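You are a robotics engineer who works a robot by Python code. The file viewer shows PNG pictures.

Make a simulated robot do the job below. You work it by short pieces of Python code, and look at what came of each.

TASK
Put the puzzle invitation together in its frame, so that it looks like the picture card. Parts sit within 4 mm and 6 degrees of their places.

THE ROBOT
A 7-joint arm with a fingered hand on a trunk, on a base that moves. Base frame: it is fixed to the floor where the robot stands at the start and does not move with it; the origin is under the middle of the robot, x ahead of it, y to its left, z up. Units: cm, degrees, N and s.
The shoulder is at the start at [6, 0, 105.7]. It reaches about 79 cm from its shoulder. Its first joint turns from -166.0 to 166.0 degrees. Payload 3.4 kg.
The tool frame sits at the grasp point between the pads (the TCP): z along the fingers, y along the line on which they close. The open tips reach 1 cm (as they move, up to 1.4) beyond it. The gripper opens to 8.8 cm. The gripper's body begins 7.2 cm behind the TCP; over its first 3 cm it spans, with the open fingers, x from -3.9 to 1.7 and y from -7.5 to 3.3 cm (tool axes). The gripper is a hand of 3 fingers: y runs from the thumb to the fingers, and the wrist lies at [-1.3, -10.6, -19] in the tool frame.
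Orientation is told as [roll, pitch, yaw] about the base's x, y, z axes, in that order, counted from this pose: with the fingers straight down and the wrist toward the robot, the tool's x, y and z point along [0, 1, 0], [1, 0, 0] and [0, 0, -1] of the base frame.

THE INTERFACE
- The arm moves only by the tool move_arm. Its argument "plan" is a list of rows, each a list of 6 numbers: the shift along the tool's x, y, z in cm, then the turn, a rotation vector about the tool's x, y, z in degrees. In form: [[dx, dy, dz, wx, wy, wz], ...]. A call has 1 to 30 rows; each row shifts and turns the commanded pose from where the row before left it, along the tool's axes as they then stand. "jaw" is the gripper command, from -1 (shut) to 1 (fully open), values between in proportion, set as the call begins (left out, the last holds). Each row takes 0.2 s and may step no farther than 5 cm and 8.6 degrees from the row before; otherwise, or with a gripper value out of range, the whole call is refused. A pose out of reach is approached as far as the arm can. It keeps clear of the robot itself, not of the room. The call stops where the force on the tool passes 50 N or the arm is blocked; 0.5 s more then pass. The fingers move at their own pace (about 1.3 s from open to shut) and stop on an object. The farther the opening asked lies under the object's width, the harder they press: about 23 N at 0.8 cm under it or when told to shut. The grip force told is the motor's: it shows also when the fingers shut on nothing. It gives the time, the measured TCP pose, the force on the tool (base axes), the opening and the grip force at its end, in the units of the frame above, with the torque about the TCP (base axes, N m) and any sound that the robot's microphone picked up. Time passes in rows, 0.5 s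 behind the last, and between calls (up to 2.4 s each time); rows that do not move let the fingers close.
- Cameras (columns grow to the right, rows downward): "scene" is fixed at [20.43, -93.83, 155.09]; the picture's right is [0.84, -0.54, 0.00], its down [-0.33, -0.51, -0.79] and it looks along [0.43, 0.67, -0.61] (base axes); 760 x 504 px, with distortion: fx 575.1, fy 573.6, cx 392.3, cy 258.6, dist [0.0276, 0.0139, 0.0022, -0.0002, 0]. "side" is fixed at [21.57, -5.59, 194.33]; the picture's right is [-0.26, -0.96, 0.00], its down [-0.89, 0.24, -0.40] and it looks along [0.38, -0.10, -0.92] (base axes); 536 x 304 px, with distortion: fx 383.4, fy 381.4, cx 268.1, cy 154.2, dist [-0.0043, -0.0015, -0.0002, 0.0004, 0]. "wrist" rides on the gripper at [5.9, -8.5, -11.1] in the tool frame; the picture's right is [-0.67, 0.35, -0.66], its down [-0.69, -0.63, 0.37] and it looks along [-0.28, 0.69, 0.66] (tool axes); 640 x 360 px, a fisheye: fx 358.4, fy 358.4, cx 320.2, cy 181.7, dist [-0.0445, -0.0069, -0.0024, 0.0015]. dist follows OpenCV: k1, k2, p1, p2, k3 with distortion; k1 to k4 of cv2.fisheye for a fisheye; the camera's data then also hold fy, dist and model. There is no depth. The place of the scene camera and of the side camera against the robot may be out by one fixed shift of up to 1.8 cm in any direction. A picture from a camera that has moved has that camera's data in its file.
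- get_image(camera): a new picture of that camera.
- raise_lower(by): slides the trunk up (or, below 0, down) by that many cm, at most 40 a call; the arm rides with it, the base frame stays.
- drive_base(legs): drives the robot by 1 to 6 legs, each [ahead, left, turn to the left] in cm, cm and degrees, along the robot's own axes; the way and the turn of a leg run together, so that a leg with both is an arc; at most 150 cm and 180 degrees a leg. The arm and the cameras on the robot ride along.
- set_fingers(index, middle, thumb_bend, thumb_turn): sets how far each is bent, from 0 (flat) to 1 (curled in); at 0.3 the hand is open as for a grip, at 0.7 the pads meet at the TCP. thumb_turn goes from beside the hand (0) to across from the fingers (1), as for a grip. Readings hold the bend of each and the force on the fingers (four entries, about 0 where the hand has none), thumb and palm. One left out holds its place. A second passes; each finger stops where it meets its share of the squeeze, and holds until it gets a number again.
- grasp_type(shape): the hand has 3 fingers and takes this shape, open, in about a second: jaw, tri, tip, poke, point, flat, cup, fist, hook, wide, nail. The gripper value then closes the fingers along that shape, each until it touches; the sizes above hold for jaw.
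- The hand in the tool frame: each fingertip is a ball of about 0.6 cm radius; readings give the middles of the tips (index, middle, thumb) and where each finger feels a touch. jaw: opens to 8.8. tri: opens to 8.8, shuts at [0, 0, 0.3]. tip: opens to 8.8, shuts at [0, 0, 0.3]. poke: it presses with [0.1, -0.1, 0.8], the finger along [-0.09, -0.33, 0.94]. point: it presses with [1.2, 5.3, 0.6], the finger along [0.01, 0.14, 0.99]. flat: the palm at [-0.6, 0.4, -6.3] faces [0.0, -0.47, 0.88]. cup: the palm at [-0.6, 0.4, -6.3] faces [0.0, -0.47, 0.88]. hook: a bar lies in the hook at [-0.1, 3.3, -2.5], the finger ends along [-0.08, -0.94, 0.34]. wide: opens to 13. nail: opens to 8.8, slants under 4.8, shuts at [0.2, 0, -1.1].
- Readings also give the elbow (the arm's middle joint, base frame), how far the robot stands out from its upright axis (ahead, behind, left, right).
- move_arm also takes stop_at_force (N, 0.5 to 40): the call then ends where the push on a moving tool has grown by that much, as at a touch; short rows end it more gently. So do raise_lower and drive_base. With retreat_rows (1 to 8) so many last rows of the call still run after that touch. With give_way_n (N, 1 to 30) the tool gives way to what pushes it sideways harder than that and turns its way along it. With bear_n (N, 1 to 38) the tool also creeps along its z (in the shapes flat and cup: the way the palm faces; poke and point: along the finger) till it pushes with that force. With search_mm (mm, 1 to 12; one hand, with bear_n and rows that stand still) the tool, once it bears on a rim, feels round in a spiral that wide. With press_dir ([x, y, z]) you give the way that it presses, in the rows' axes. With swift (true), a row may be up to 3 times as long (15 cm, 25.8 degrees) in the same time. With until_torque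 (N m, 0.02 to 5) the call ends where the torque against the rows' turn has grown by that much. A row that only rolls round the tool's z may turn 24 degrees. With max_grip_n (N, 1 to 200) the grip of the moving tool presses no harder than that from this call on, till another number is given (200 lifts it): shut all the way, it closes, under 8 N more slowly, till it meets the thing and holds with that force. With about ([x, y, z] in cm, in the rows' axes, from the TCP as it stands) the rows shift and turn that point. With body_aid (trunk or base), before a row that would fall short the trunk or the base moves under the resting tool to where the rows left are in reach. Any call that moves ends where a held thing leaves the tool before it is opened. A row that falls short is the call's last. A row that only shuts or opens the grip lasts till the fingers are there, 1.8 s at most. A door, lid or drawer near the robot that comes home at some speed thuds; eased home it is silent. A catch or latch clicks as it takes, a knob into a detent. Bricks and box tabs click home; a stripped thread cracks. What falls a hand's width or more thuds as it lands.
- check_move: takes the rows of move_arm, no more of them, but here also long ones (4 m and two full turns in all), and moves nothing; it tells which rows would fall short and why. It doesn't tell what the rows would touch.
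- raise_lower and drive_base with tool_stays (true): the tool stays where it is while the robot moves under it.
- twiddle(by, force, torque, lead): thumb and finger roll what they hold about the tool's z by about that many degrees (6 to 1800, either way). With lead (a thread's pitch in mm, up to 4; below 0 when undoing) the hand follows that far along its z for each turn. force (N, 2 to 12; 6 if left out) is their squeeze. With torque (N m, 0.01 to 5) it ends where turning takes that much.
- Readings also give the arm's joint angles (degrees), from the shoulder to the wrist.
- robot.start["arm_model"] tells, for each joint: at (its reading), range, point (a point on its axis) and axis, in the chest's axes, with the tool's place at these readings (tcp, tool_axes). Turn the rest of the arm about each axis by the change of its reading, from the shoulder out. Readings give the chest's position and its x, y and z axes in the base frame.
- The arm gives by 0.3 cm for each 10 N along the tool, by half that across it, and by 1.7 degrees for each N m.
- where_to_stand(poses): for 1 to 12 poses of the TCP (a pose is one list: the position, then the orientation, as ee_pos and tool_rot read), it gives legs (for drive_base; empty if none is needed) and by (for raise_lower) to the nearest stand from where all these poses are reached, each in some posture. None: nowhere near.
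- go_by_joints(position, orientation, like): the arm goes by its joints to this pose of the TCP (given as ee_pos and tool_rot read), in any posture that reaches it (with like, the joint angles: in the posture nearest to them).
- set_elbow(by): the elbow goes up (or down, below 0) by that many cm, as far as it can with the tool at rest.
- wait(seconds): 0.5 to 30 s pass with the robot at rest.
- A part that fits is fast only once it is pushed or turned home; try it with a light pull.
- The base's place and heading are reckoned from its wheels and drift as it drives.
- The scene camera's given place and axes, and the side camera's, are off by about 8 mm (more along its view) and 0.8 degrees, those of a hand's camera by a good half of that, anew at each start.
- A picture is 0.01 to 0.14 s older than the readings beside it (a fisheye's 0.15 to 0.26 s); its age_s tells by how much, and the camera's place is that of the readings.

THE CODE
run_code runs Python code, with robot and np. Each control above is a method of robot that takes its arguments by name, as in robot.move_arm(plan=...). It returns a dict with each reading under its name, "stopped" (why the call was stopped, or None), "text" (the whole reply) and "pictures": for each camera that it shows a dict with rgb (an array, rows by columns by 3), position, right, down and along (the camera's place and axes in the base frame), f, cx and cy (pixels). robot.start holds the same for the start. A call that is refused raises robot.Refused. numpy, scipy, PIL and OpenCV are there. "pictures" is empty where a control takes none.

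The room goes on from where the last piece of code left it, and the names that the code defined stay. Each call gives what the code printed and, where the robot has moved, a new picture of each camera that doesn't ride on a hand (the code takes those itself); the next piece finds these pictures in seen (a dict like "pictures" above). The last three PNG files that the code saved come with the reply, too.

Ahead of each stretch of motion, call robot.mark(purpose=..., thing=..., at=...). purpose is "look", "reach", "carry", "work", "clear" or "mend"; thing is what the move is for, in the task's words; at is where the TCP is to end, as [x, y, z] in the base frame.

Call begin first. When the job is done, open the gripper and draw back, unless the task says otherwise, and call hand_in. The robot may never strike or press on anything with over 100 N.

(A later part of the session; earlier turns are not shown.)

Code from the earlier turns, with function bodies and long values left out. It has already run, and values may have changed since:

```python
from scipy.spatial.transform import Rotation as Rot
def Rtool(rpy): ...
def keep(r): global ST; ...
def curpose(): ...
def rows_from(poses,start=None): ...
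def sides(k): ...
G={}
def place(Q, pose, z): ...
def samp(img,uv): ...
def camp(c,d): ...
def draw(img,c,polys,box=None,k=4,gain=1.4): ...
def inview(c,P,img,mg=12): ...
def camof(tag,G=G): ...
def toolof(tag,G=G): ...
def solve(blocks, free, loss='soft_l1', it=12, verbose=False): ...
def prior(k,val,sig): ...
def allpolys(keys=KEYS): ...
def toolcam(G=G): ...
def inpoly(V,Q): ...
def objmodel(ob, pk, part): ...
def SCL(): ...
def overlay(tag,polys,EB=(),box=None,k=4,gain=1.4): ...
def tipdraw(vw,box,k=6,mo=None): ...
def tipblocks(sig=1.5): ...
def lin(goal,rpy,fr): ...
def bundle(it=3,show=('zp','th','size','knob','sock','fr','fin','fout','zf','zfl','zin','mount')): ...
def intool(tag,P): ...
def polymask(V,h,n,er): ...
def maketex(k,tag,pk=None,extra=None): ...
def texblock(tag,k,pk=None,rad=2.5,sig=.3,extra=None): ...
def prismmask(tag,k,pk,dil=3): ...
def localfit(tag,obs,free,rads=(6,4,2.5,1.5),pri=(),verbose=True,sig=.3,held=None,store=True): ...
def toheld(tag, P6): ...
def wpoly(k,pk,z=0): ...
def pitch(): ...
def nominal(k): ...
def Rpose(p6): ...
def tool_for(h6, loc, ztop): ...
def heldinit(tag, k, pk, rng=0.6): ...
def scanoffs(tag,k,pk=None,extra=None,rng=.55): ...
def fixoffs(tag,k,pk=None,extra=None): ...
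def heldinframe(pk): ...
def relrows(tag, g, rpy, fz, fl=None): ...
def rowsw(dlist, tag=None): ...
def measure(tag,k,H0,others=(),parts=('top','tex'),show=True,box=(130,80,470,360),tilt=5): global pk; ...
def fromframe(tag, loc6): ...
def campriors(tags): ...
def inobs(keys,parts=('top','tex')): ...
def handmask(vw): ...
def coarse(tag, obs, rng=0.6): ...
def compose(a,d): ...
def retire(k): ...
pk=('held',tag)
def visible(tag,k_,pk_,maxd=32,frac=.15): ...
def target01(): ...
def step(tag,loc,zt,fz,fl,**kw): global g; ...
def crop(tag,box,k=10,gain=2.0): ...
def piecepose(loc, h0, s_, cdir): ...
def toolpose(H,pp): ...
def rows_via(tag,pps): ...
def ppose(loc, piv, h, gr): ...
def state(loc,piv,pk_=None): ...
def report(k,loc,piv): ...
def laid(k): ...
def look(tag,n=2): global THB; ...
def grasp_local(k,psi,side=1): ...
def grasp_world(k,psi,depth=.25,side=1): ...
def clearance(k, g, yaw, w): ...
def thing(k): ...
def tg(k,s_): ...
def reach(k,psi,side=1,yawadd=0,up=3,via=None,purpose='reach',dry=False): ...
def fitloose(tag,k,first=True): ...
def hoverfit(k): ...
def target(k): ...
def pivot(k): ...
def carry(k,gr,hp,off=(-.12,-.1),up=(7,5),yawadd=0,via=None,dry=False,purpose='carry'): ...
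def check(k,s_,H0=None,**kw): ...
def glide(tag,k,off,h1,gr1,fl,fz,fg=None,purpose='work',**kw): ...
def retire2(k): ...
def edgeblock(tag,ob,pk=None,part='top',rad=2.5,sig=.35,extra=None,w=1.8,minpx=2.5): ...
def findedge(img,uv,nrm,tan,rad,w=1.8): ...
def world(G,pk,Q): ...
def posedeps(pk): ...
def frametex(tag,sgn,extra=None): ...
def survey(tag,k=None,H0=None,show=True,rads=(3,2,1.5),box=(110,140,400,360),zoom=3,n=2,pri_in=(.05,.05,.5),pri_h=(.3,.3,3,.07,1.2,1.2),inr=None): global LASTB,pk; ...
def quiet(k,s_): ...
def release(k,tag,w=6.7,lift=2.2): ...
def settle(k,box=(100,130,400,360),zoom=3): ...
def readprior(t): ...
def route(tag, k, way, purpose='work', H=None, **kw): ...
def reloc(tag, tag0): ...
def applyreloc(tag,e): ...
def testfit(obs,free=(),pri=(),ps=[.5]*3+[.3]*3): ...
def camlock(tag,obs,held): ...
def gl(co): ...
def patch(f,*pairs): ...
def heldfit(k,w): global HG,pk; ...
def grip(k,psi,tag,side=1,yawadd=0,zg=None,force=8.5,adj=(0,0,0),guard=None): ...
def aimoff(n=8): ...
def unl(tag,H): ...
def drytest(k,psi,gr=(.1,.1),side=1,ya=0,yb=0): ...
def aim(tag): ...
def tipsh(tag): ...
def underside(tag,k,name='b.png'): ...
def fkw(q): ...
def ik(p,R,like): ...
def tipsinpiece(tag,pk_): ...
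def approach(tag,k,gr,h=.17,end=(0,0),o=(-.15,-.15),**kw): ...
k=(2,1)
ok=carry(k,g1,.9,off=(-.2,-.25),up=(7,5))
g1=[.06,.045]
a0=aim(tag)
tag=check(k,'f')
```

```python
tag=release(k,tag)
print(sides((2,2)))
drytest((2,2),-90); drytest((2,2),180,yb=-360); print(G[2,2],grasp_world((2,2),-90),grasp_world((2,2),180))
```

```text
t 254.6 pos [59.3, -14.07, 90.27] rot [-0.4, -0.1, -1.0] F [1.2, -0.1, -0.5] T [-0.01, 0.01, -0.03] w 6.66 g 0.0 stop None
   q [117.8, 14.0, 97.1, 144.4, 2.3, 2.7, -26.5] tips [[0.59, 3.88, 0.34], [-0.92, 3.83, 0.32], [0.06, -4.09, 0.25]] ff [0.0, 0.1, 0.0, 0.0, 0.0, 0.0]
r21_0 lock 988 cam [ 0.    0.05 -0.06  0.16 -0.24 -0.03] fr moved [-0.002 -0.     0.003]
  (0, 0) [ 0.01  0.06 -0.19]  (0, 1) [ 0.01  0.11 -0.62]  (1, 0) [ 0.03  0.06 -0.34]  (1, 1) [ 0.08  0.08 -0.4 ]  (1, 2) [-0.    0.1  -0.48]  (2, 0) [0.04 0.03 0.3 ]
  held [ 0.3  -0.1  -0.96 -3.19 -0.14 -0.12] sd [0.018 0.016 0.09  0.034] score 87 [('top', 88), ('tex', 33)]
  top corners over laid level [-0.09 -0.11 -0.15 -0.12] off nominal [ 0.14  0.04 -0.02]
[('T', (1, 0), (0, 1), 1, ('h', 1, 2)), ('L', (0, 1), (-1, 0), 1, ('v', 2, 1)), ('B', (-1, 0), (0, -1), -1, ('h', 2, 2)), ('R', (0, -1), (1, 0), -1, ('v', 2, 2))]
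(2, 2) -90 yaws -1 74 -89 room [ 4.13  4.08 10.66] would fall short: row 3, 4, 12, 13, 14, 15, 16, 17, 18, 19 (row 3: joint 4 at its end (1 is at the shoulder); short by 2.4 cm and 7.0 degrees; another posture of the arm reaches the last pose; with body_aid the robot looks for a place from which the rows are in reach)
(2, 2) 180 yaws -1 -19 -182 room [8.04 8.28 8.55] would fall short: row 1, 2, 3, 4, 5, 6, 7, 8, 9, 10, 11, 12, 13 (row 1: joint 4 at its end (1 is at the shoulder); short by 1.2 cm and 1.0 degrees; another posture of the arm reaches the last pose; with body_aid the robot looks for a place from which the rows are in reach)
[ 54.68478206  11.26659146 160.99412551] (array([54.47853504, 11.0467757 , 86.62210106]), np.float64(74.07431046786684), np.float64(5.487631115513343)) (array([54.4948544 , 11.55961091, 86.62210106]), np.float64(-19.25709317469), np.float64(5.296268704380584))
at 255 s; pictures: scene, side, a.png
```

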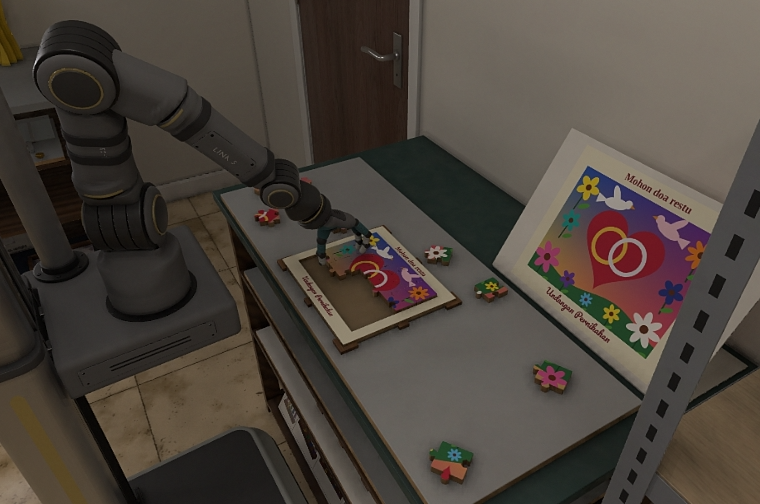

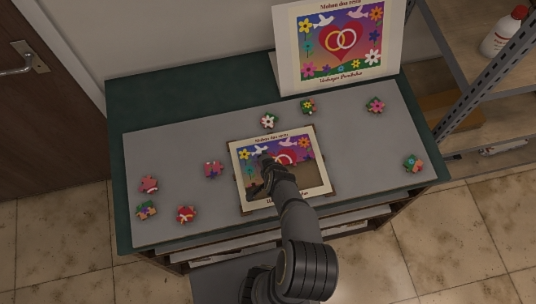

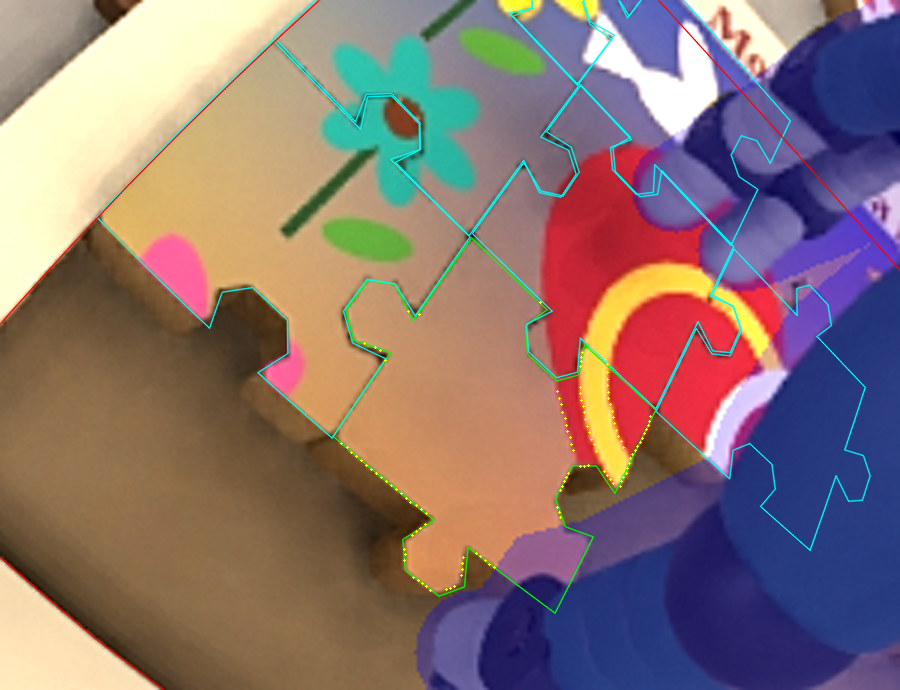

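```python
laid(k); G['in',k]=nominal(k)+[.06,.06,0]; survey(tag,None,show=False)
def drytest(k,psi,gr=(.08,.08),side=1,ya=0,yb=0,v1=(0,0),v2=(0,0),z2=5):
    g_,yaw,w=grasp_world(k,psi,side=side); p0,R_=curpose(); y0=ST['tool_rot'][2]; yaw+=ya
    if y0>120 and ST['joint angles'][6]>60: y0-=360
    q_,a_,w=grasp_local(k,psi,side); pl=place(nominal(k)[:2]+q_,G['fr'],87.9); y2=G['fr'][2]+a_+yb
    Rt=Rot.from_rotvec([gr[1],-gr[0],0]).as_matrix()
    P=[(p0+(g_+[0,0,3]-p0)*t+np.r_[v1,2]*4*t*(1-t),Rtool([0,0,y0+(yaw-y0)*t])) for t in np.linspace(0,1,13)[1:]]+[(g_,Rtool([0,0,yaw]))]
    P+=[(g_+(pl-g_)*t+[0,0,2]+np.r_[v2,z2-2]*4*t*(1-t),Rtool([0,0,yaw+(y2-yaw)*t])) for t in np.linspace(0,1,15)]+[(pl,Rt@Rtool([0,0,y2]))]
    print(k,psi,v1,v2,'yaws',round(y0),round(yaw),round(y2),'room',clearance(k,g_,yaw,w+1.4),robot.check_move(plan=rows_from(P))['text'].split('\n')[0][:200])
for v1,v2 in[((5,0),(8,0)),((5,0),(12,0)),((8,0),(12,0)),((8,0),(16,0))]: drytest((2,2),-90,v1=v1,v2=v2)
```

```text
r21_0 lock 1055 cam [ 0.    0.04 -0.05  0.17 -0.22 -0.03] fr moved [-0.001 -0.001  0.001]
  (0, 0) [ 0.01  0.06 -0.19]  (0, 1) [ 0.01  0.11 -0.69]  (1, 0) [ 0.03  0.06 -0.34]  (1, 1) [ 0.08  0.08 -0.43]  (1, 2) [ 0.01  0.1  -0.34]  (2, 0) [0.04 0.03 0.35]  (2, 1) [ 0.09  0.09 -0.02]
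(2, 2) -90 (5, 0) (8, 0) yaws -1 74 -89 room [ 4.13  4.08 10.66] every row is in reach
(2, 2) -90 (5, 0) (12, 0) yaws -1 74 -89 room [ 4.13  4.08 10.66] every row is in reach
(2, 2) -90 (8, 0) (12, 0) yaws -1 74 -89 room [ 4.13  4.08 10.66] every row is in reach
(2, 2) -90 (8, 0) (16, 0) yaws -1 74 -89 room [ 4.13  4.08 10.66] every row is in reach
at 255 s; pictures: scene, side
```

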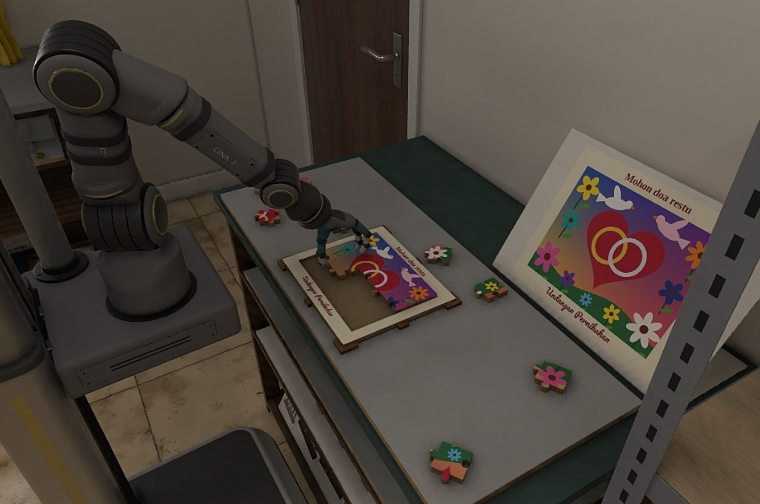

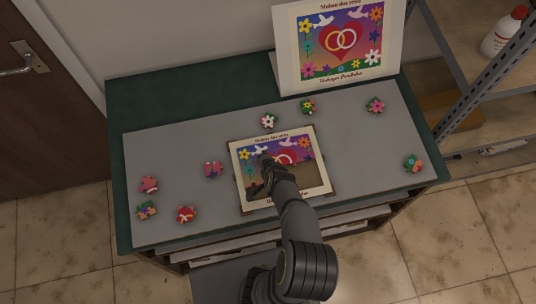

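```python
k=(2,2)
ok=reach(k,-90,up=3,via=(6,0)); print(ST['elbow'])
if ok: tag=hoverfit(k)
```

```text
to [54.48 11.05 89.22] 74.1 rows 14 room [ 4.13  4.08 10.66]
t 257.5 pos [54.29, 11.12, 89.13] rot [-0.1, -0.2, 74.1] F [-0.6, -0.3, 0.2] T [-0.03, 0.03, 0.02] w 6.76 g 0.1 stop None
   q [65.0, 37.7, 83.9, 138.3, -14.9, 18.2, -50.1] tips [[0.65, 4.01, 0.37], [-0.9, 4.01, 0.29], [0.06, -4.09, 0.25]] ff [0.1, 0.1, 0.1, 0.0, 0.0, 0.0]
[36.36, -19.06, 126.33]
coarse [ 3.63  0.15 -0.  ]
offsets {('h', 1, 2): (-0.24, -0.29, 1.98), ('v', 2, 2): (0.2, 0.35, 2.74)}
rms 0.5522971415746333 n 249 it 2
cam [ 0.06 -0.    0.01  0.1   0.02 -0.04] piece [ 54.65  11.32 162.28] with [(2, 2), (3, 1)]
tex 114
at 258 s; pictures: scene, side, a.png
```

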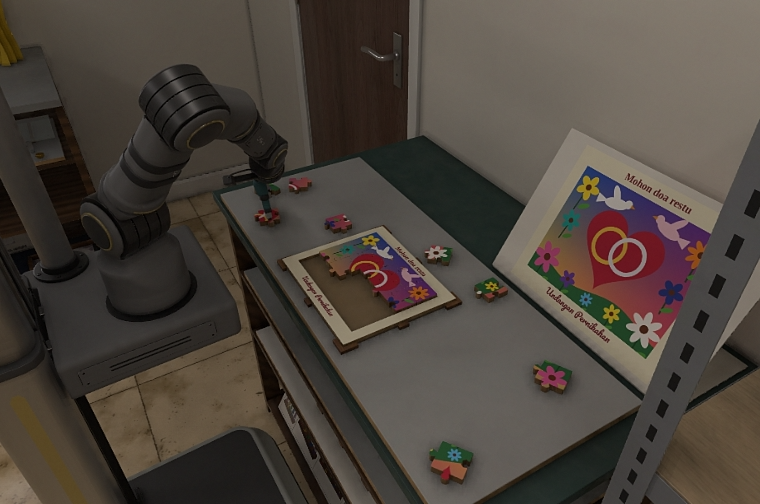

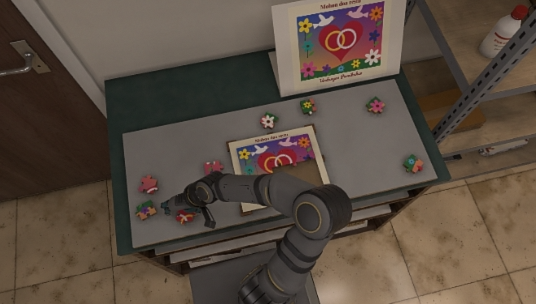

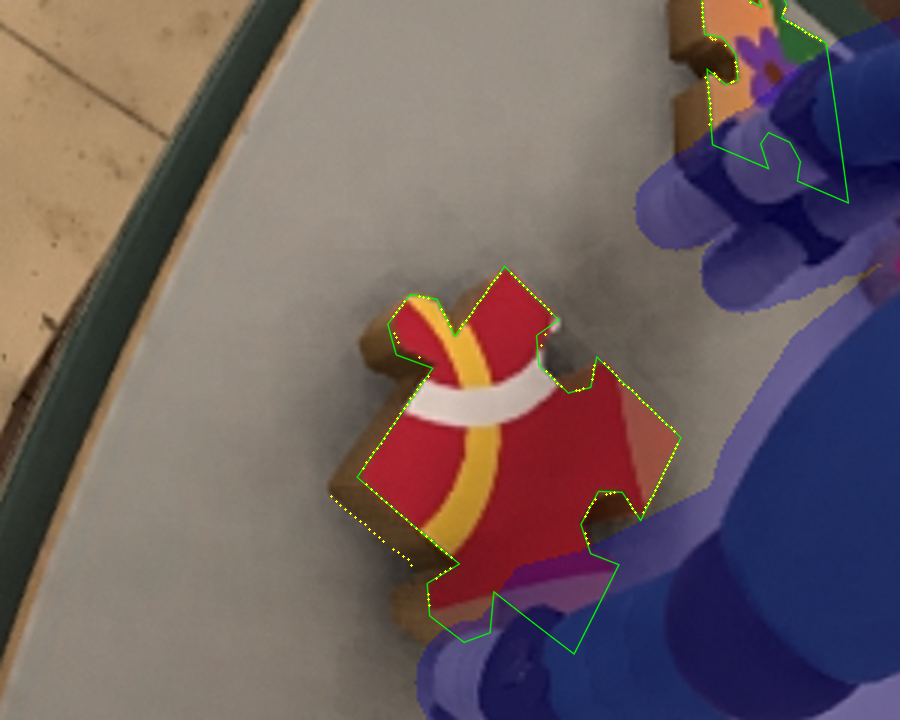

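```python
ok=grip(k,-90,tag,zg=86.72); print(ok,tipsinpiece(pk[1],pk))
g1=[.05,.055]
if ok: ok=carry(k,g1,.9,off=(-.2,-.25),up=(7,5),via=(10,0))
if ok: tag=check(k,'c',H0=HG,box=(0,0,640,360),zoom=2); HU=G[pk].copy(); a0=aim(tag); print(target(k)-nominal(k),tipsh(tag))
```

```text
t 259.0 pos [54.29, 11.29, 86.99] rot [0.1, 0.1, 76.2] F [-0.4, 0.3, 0.1] T [-0.03, 0.02, 0.02] w 6.76 g 0.1 stop None
   q [59.3, 39.9, 76.9, 137.7, -17.4, 16.3, -52.0] tips [[0.65, 4.01, 0.37], [-0.9, 4.01, 0.29], [0.06, -4.09, 0.25]] ff [0.1, 0.1, 0.1, 0.1, 0.0, 0.1]
to go [-0.015 -0.023  0.27 ]
t 260.6 pos [54.36, 11.29, 86.71] rot [0.1, 0.1, 76.2] F [0.2, 0.2, 0.9] T [-0.01, 0.02, -0.02] w 5.04 g 9.1 stop None
   q [58.6, 40.1, 76.0, 137.6, -17.7, 15.8, -52.1] tips [[0.49, 3.11, 0.26], [-0.91, 3.08, 0.29], [0.01, -3.21, 0.26]] ff [5.7, 2.6, 0.0, 0.0, 8.2, 0.0]
held [ 0.43 -0.23 86.63 -0.12 -0.09  0.15] depth [0.14 0.17 0.14] score 199
True [[ 0.88 -2.63 -0.15]
 [-0.52 -2.68 -0.18]
 [ 0.02  3.65 -0.14]]
to [ 59.35 -18.51  89.27] [  3.2   3.1 -88.5] rows 26 8.14
t 266.0 pos [59.27, -18.72, 89.37] rot [2.8, 3.0, -88.6] F [-0.3, -0.7, 0.3] T [0.01, 0.03, 0.01] w 5.0 g 8.7 stop None
   q [5.2, 11.3, -1.2, 129.5, -51.3, 44.3, 122.5] tips [[0.49, 3.11, 0.26], [-0.91, 3.08, 0.29], [0.01, -3.21, 0.26]] ff [5.3, 2.6, 0.0, 0.0, 7.9, 0.0]
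c22_0 lock 967 cam [ 0.03  0.02 -0.03 -0.05 -0.21  0.07] fr moved [ 0.     0.001 -0.   ]
  (0, 0) [ 0.01  0.04 -0.05]  (0, 1) [ 0.04  0.07 -0.09]*  (0, 2) [ 0.04  0.1  -0.02]*  (0, 3) [0.03 0.11 0.34]  (0, 4) [-0.01  0.17 -0.06]  (1, 0) [ 0.02  0.02 -0.04]  (1, 1) [ 0.08  0.04 -0.01]  (1, 2) [0.05 0.04 0.04]*  (1, 3) [ 0.02  0.11 -0.09]*  (1, 4) [ 0.02  0.17 -0.23]  (2, 1) [0.1  0.03 0.17]*
  held [ 0.37 -0.22 86.92 -0.13 -0.4  -0.19] sd [0.009 0.005 0.068 0.011] score 174 [('top', 93), ('tex', 100), ('bot', 18)]
  off [-0.223 -0.369  0.106] h 0.978 slope [0.053 0.047] corners TR,TL,BL,BR [0.9  1.11 0.89 0.67]
  aim-actual [ 0.03  0.01 -0.06]
[0.07369527 0.03960667 0.05249393] [1.84 1.74 2.14]
at 266 s; pictures: scene, side, a.png
```

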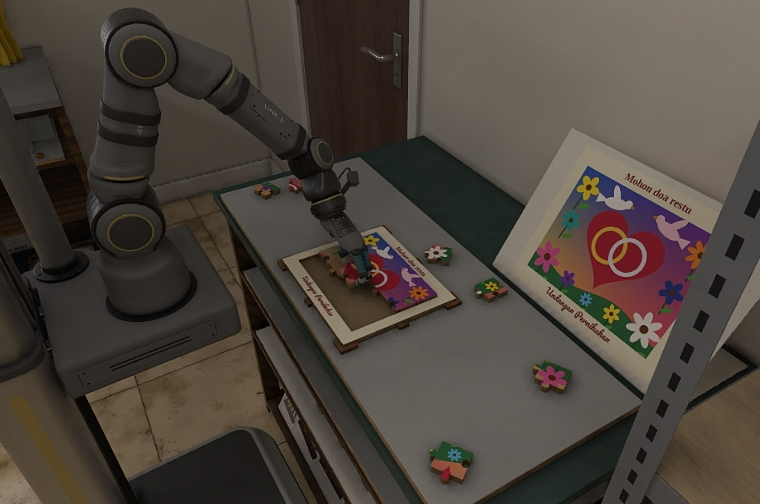

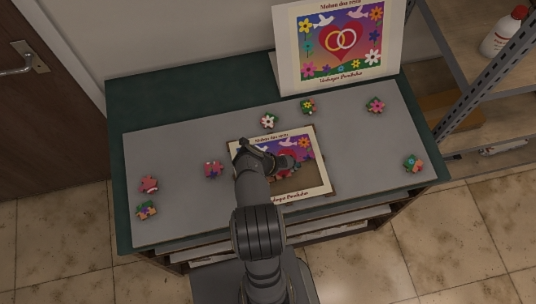

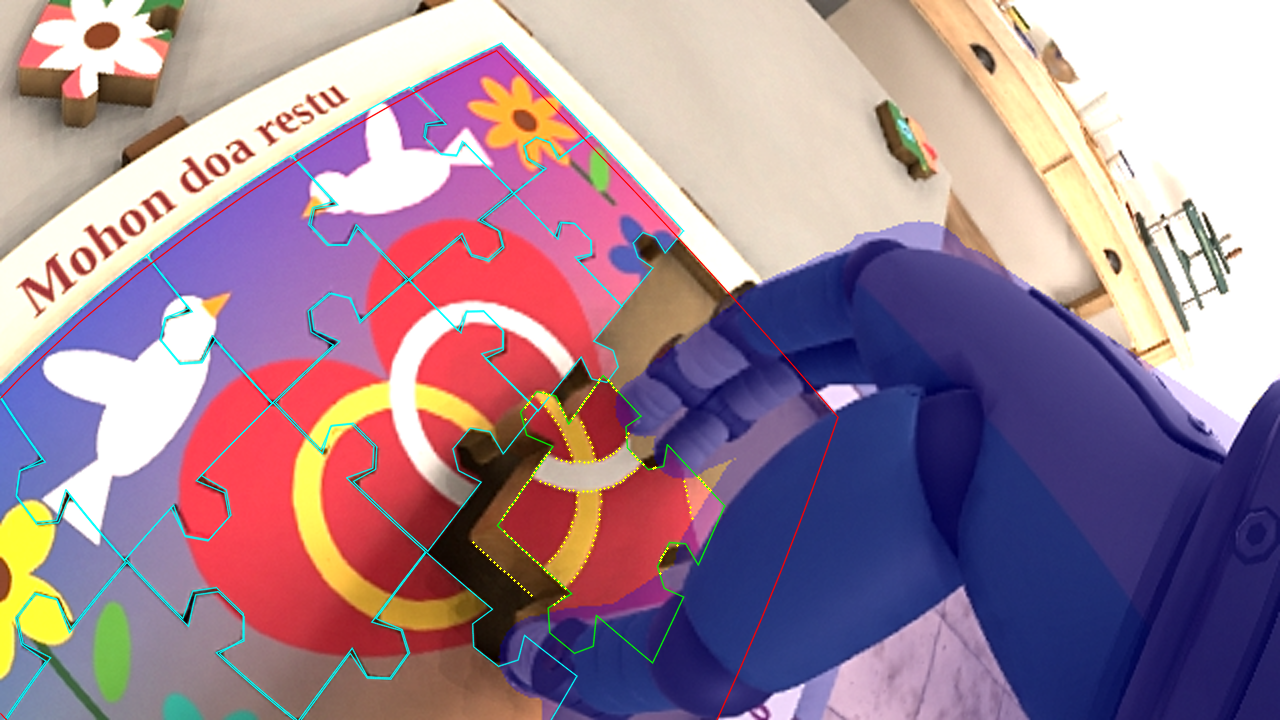

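```python
r=approach(tag,k,g1,h=.2,end=(0,0.02),a0=a0*.6); tag=check(k,'d'); a0=aim(tag); print(tipsh(tag)); underside(tag,k)
```

```text
t 267.5 pos [59.68, -18.54, 88.61] rot [3.2, 3.4, -88.6] F [-0.2, 0.3, 0.3] T [0.03, -0.01, 0.01] w 5.03 g 8.3 stop None
   q [4.9, 12.9, -1.3, 129.3, -52.1, 43.0, 124.3] tips [[0.49, 3.11, 0.26], [-0.84, 3.08, 0.31], [-0.11, -3.18, 0.28]] ff [5.1, 2.7, 0.0, 0.0, 7.8, 0.0]
d22_0 lock 1338 cam [-0.06  0.04 -0.11 -0.03 -0.13  0.16] fr moved [-0.    -0.001 -0.004]
  (0, 0) [0.01 0.04 0.05]  (0, 1) [ 0.04  0.07 -0.07]  (0, 2) [ 0.04  0.1  -0.02]  (0, 3) [0.03 0.12 0.25]  (0, 4) [-0.01  0.18 -0.07]  (1, 0) [0.02 0.02 0.01]  (1, 1) [0.08 0.04 0.08]  (1, 2) [0.05 0.04 0.05]  (1, 3) [0.02 0.11 0.  ]  (1, 4) [ 0.02  0.17 -0.2 ]  (2, 1) [0.09 0.02 0.32]
  held [ 0.38 -0.23 87.38 -0.14  0.13 -0.3 ] sd [0.009 0.005 0.066 0.011] score 180 [('top', 104), ('tex', 101), ('bot', 18)]
  off [-0.002 -0.071  0.549] h 0.13 slope [0.059 0.063] corners TR,TL,BL,BR [-0.01  0.28  0.02 -0.26]
  aim-actual [0.   0.09 0.07]
[0.95 0.83 1.27]
at 268 s; pictures: scene, side, a.png, b.png
```

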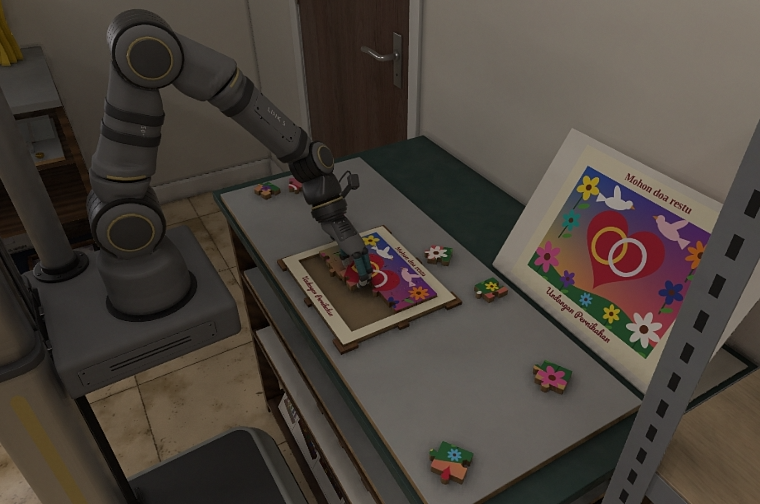

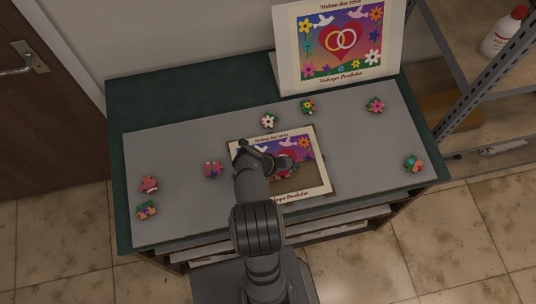

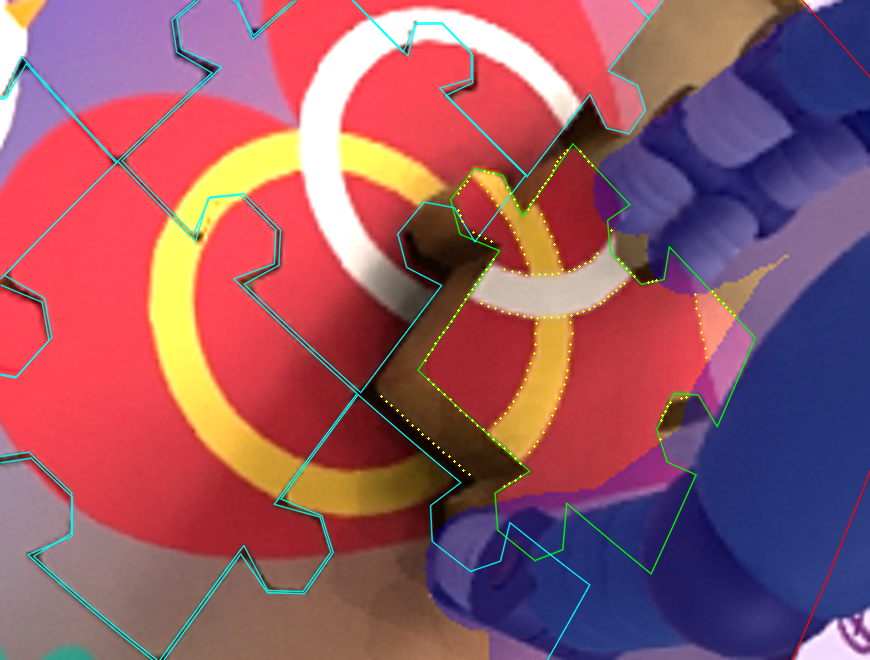

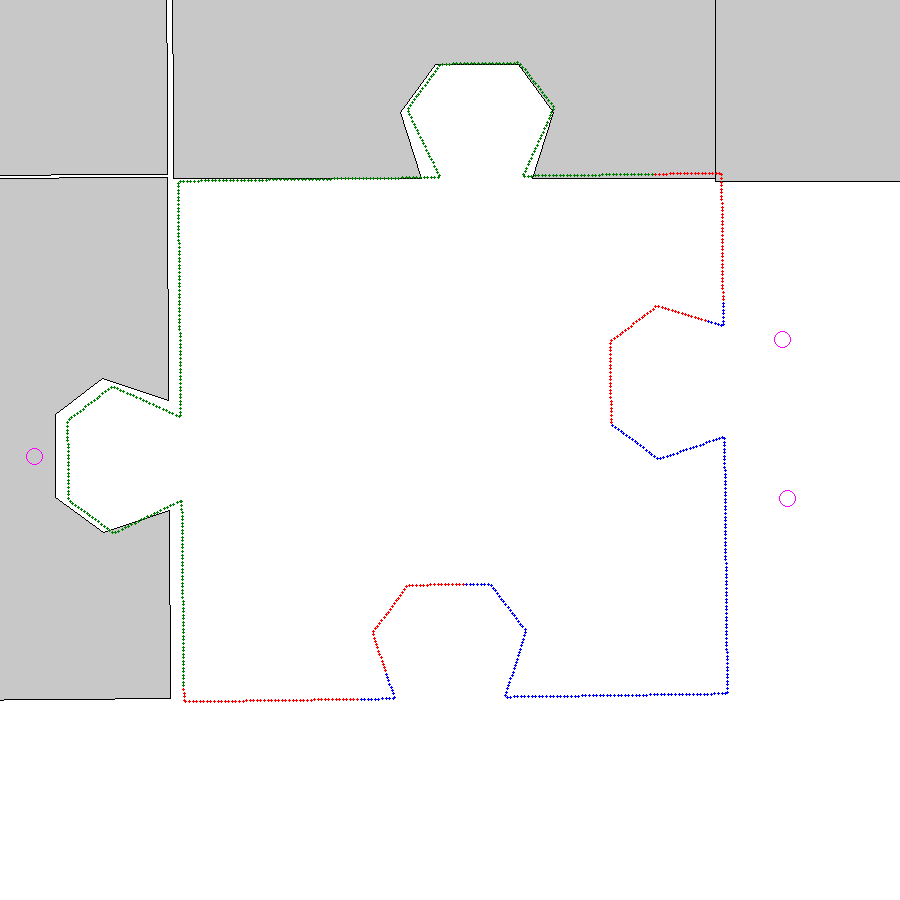

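```python
patch(route,("a0=(0,0,0),","a0=(0,0,0),ya=0,"),("loc=target(k);","loc=target(k)+[0,0,ya];"))
r=route(tag,k,[(-.01,-.03,.14,(.055,.045)),(-.01,0,.11,(.055,.045))],H=HU,ya=-.3); tag=check(k,'e',H0=HU); a0=aim(tag); underside(tag,k)
```

```text
t 268.8 pos [59.64, -18.42, 88.5] rot [2.8, 2.9, -89.1] F [0.2, -0.5, -1.0] T [0.02, -0.02, 0.0] w 5.03 g 8.5 stop None
   q [4.4, 13.1, -1.1, 129.1, -52.1, 44.0, 125.0] tips [[0.49, 3.11, 0.26], [-0.84, 3.08, 0.31], [-0.11, -3.18, 0.28]] ff [5.1, 2.7, 0.1, 0.1, 7.9, 0.0]
e22_0 lock 1345 cam [-0.06  0.07  0.05  0.02 -0.24  0.14] fr moved [ 0.    -0.001 -0.004]
  (0, 0) [0.01 0.04 0.09]  (0, 1) [ 0.04  0.07 -0.05]  (0, 2) [ 0.04  0.1  -0.02]  (0, 3) [0.03 0.11 0.27]  (0, 4) [-0.01  0.18 -0.09]  (1, 0) [ 0.02  0.02 -0.01]  (1, 1) [0.07 0.04 0.09]  (1, 2) [0.05 0.04 0.05]  (1, 3) [ 0.02  0.11 -0.06]  (1, 4) [ 0.02  0.18 -0.23]  (2, 1) [0.08 0.01 0.46]
  held [ 0.4  -0.23 87.42 -0.15  0.07 -0.21] sd [0.009 0.005 0.066 0.011] score 180 [('top', 102), ('tex', 101), ('bot', 20)]
  off [-0.052  0.057  0.082] h 0.155 slope [0.053 0.054] corners TR,TL,BL,BR [ 0.05  0.29  0.06 -0.19]
  aim-actual [0.03 0.03 0.03]
at 269 s; pictures: scene, side, a.png, b.png
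```

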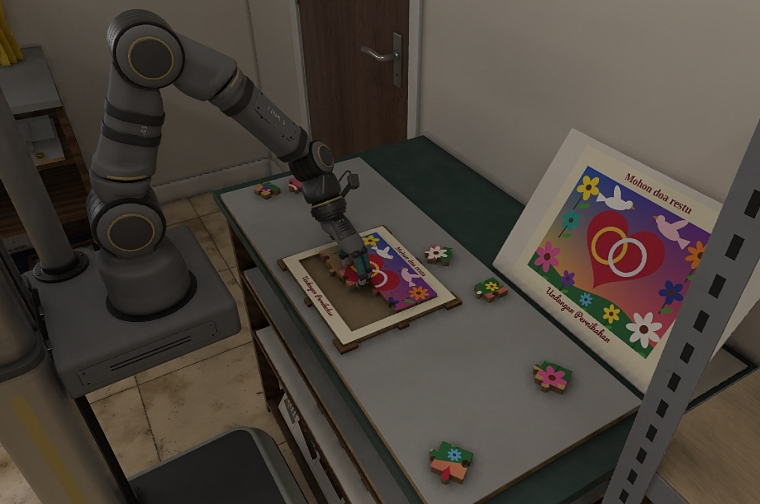

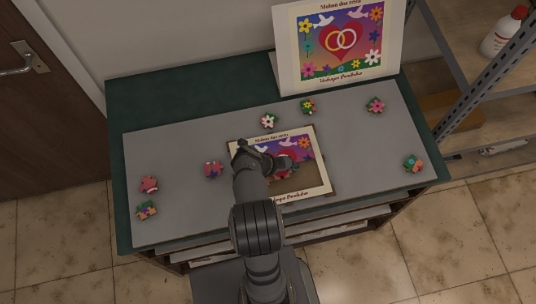

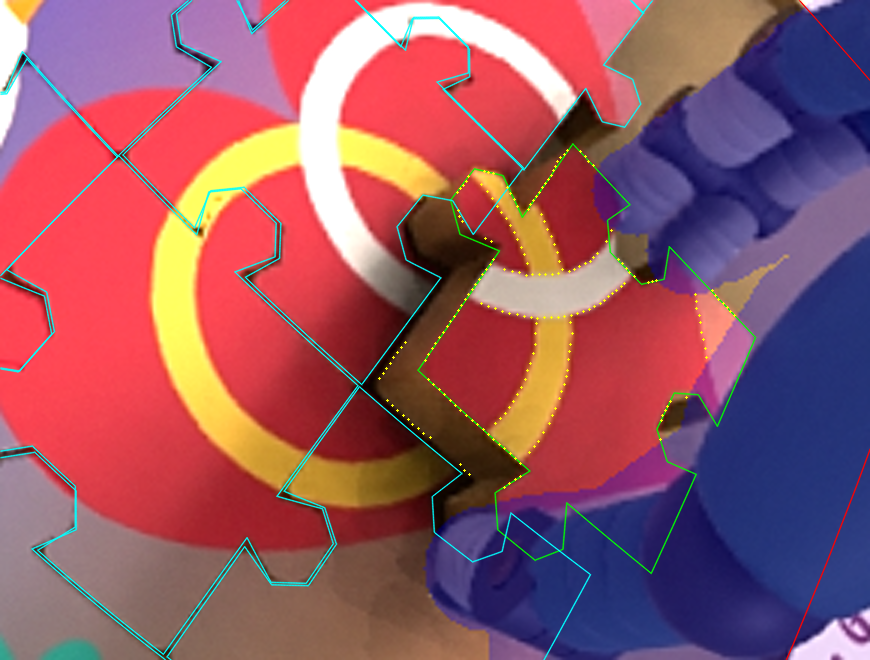

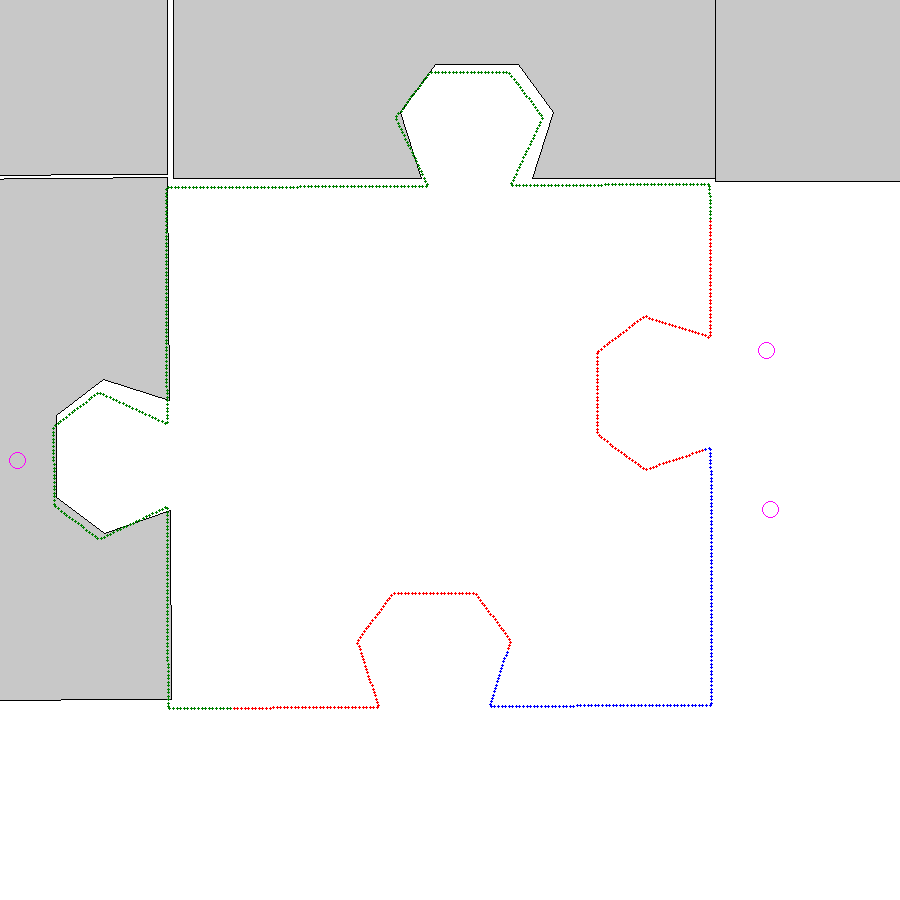

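```python
r=route(tag,k,[(-.02,.02,.13,(.055,.05)),(.0,-.005,.07,(.05,.05)),(.0,-.005,-.06,(.04,.05)),(.0,-.005,-.17,(.03,.05)),(.0,-.005,-.27,(.03,.05))],ya=-.05,stop_at_force=3); tag=check(k,'f',H0=HU); a0=aim(tag); print(tipsh(tag)); underside(tag,k)
```

```text
t 270.6 pos [59.69, -18.22, 88.04] rot [1.4, 2.5, -89.5] F [-0.2, 0.4, 0.2] T [0.01, -0.02, 0.0] w 5.02 g 8.5 stop None
   q [4.2, 15.0, -1.0, 127.6, -51.5, 45.2, 124.6] tips [[0.49, 3.11, 0.26], [-0.89, 3.08, 0.27], [-0.1, -3.25, 0.26]] ff [5.1, 2.8, 0.1, 0.0, 8.1, 0.1]
f22_0 lock 1186 cam [-0.05 -0.07  0.05  0.04 -0.16  0.11] fr moved [-0.     0.    -0.004]
  (0, 0) [0.01 0.04 0.08]  (0, 1) [ 0.04  0.07 -0.06]  (0, 2) [0.03 0.07 0.11]  (0, 3) [0.03 0.11 0.17]  (0, 4) [-0.01  0.18 -0.05]  (1, 0) [0.02 0.02 0.02]  (1, 1) [0.07 0.04 0.08]  (1, 2) [ 0.07  0.03 -0.1 ]  (1, 3) [ 0.03  0.1  -0.04]  (1, 4) [ 0.02  0.17 -0.27]  (2, 1) [0.05 0.05 0.55]
  held [ 0.36 -0.23 86.55 -0.11  0.12  1.07] sd [0.01  0.006 0.065 0.013] score 161 [('top', 99), ('tex', 101)]
  off [ 0.063  0.072 -1.072] h -0.25 slope [0.005 0.05 ] corners TR,TL,BL,BR [-0.47 -0.25 -0.27 -0.5 ]
  aim-actual [-0.06 -0.05  0.08]
[0.55 0.51 0.83]
at 271 s; pictures: scene, side, a.png, b.png
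```

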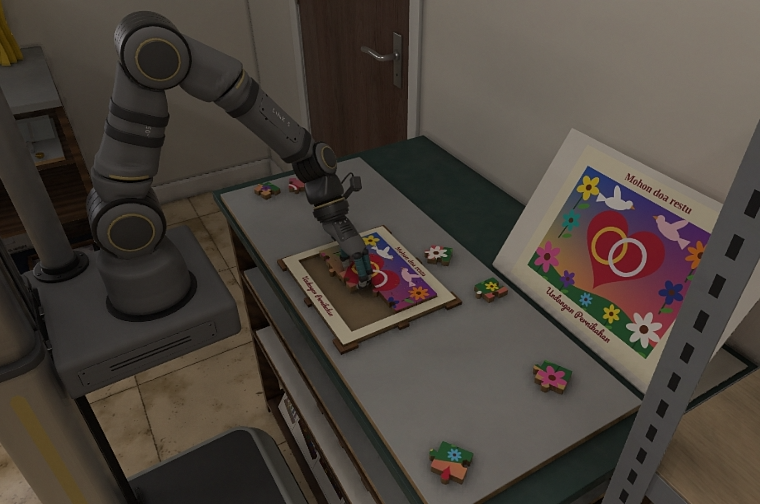

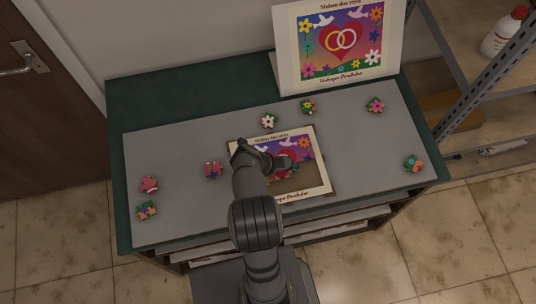

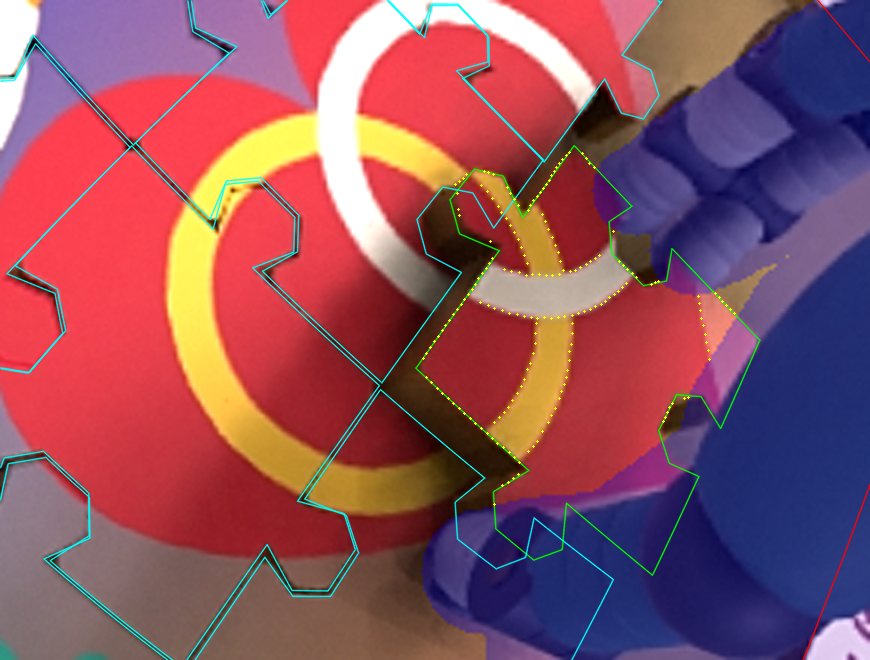

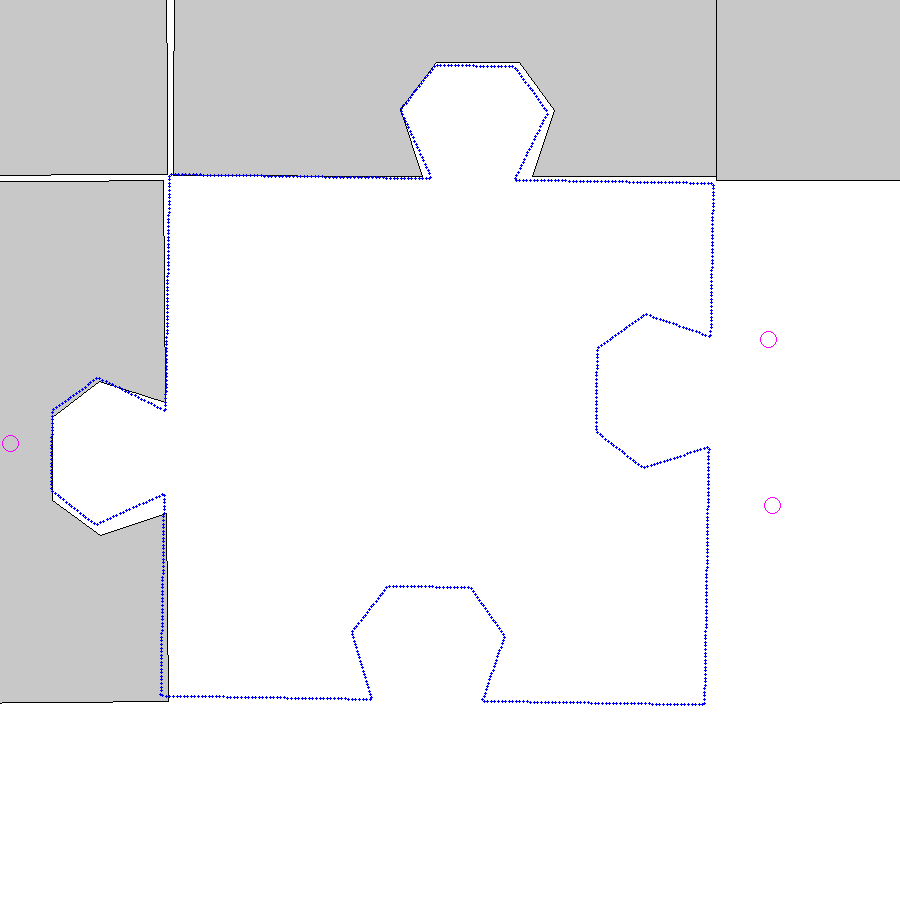

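```python
tag=release(k,tag,w=6.4)
print(sides((2,3)))
for v1,v2 in[((0,0),(0,0)),((5,0),(5,0)),((8,0),(8,0))]: drytest((2,3),-90,v1=v1,v2=v2)
print(G[2,3],grasp_world((2,3),-90),grasp_world((2,3),0))
```

```text
t 273.5 pos [59.61, -18.19, 90.37] rot [-0.2, 0.2, -89.4] F [-0.2, 0.1, 0.8] T [0.0, 0.01, 0.02] w 6.45 g 0.1 stop None
   q [3.2, 12.5, -0.4, 126.3, -50.4, 51.0, 122.0] tips [[0.48, 3.78, 0.33], [-0.93, 3.79, 0.37], [0.02, -3.93, 0.16]] ff [0.1, 0.1, 0.1, 0.1, 0.0, 0.1]
r22_0 lock 1371 cam [-0.07 -0.06 -0.   -0.14 -0.21  0.11] fr moved [0.003 0.003 0.001]
  (0, 0) [0.01 0.04 0.08]  (0, 1) [ 0.04  0.07 -0.06]  (0, 2) [0.04 0.07 0.1 ]  (0, 3) [0.03 0.11 0.17]  (0, 4) [-0.01  0.17 -0.1 ]  (1, 0) [ 0.02  0.03 -0.01]  (1, 1) [0.07 0.04 0.06]  (1, 2) [ 0.07  0.03 -0.07]  (1, 3) [ 0.03  0.1  -0.05]  (1, 4) [ 0.02  0.16 -0.26]  (2, 1) [0.04 0.04 0.51]
  held [ 0.35 -0.23 87.35 -3.25 -0.07 -0.16] sd [0.012 0.009 0.062 0.02 ] score 166 [('top', 90), ('tex', 114)]
  top corners over laid level [-0.01 -0.01 -0.02 -0.02] off nominal [ 0.01  0.07 -0.09]
  LAID
r22_0 lock 1559 cam [-0.06 -0.06  0.   -0.13 -0.19  0.1 ] fr moved [ 0.001  0.001 -0.002]
  (0, 0) [0.01 0.05 0.08]  (0, 1) [ 0.04  0.07 -0.06]  (0, 2) [0.04 0.07 0.09]  (0, 3) [0.03 0.11 0.17]  (0, 4) [-0.01  0.17 -0.1 ]  (1, 0) [ 0.02  0.03 -0.03]  (1, 1) [0.07 0.04 0.07]  (1, 2) [ 0.07  0.03 -0.08]  (1, 3) [ 0.03  0.1  -0.06]  (1, 4) [ 0.02  0.16 -0.24]  (2, 1) [0.03 0.03 0.31]  (2, 2) [ 0.01  0.08 -0.14]
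[('T', (1, 0), (0, 1), -1, ('h', 1, 3)), ('L', (0, 1), (-1, 0), 1, ('v', 2, 2)), ('B', (-1, 0), (0, -1), 1, ('h', 2, 3)), ('R', (0, -1), (1, 0), -1, ('v', 2, 3))]
(2, 3) -90 (0, 0) (0, 0) yaws -89 63 -93 room [5.97 7.07 3.73] every row is in reach
(2, 3) -90 (5, 0) (5, 0) yaws -89 63 -93 room [5.97 7.07 3.73] every row is in reach
(2, 3) -90 (8, 0) (8, 0) yaws -89 63 -93 room [5.97 7.07 3.73] every row is in reach
[ 66.09056613  20.61774774 154.43444398] (array([65.6778732 , 20.51032519, 86.62210106]), np.float64(63.30851561843804), np.float64(5.487631115513343)) (array([66.42658524, 20.68290964, 86.62210106]), np.float64(156.4619825055035), np.float64(5.296268704380583))
at 274 s; pictures: scene, side, a.png
```

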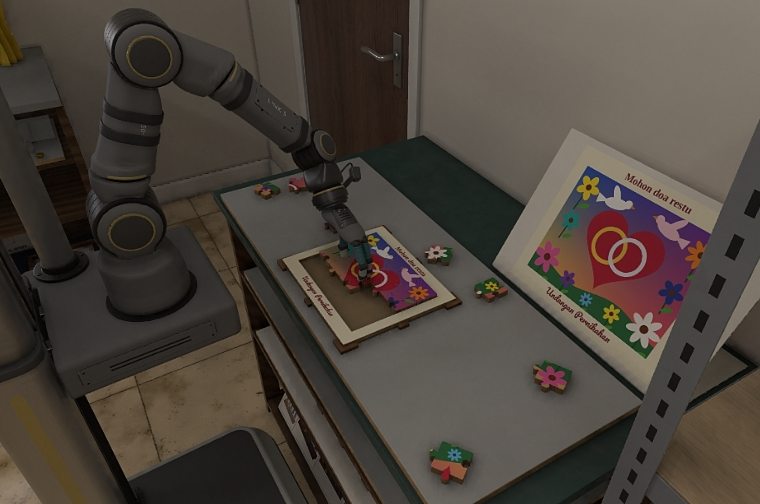

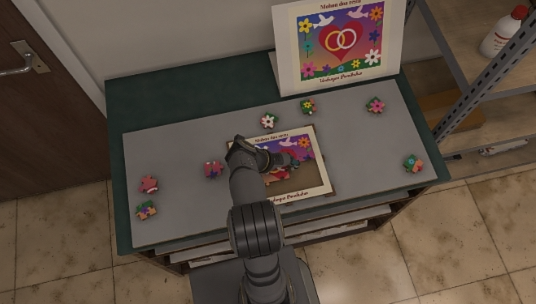

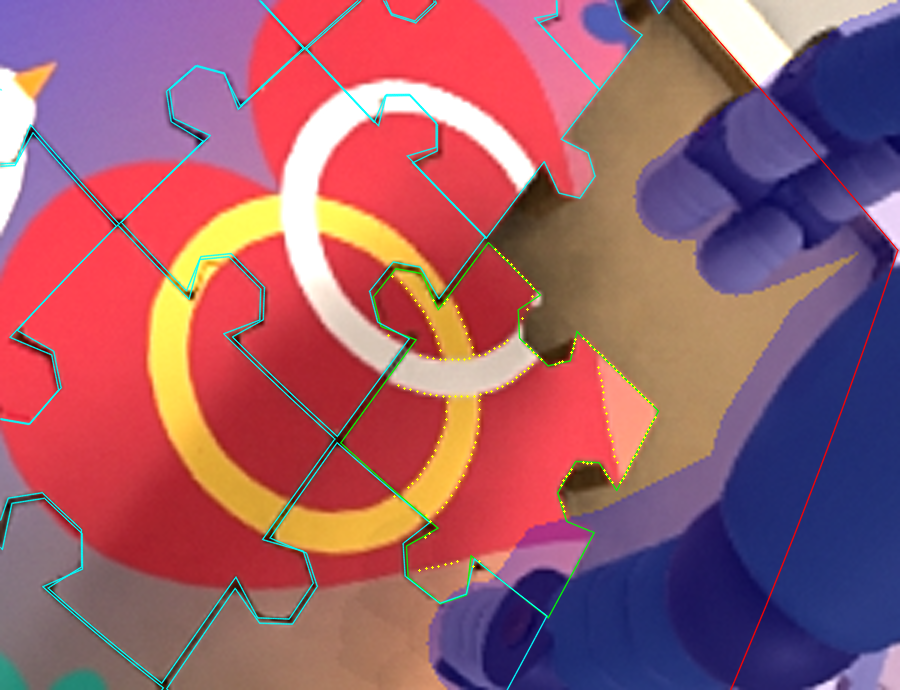

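```python
k=(2,3)
ok=reach(k,-90,up=3,via=(6,0)); print(ST['elbow'])
if ok: tag=hoverfit(k)
```

```text
to [65.68 20.51 89.22] 63.3 rows 23 room [5.97 7.07 3.73]
t 278.9 pos [65.94, 20.28, 89.02] rot [-0.1, 0.1, 63.4] F [0.9, -0.2, 0.4] T [0.0, -0.04, 0.0] w 6.83 g 0.0 stop None
   q [27.0, 47.7, 63.9, 107.9, -44.4, 22.0, -9.3] tips [[0.52, 4.01, 0.27], [-0.94, 4.08, 0.39], [0.02, -4.09, 0.15]] ff [0.0, 0.0, 0.0, 0.0, 0.1, 0.0]
[45.62, -12.3, 122.12]
coarse [ 3.57 -0.1  -0.05]
offsets {('h', 1, 3): (-0.24, -0.23, 2.57), ('v', 2, 3): (-0.0, -0.07, 2.53)}
rms 0.6118923998254909 n 378 it 1
cam [-0.04  0.   -0.13  0.03 -0.02 -0.04] piece [ 66.03  20.6  154.69] with [(2, 3), (3, 1)]
tex 57
at 279 s; pictures: scene, side, a.png
```

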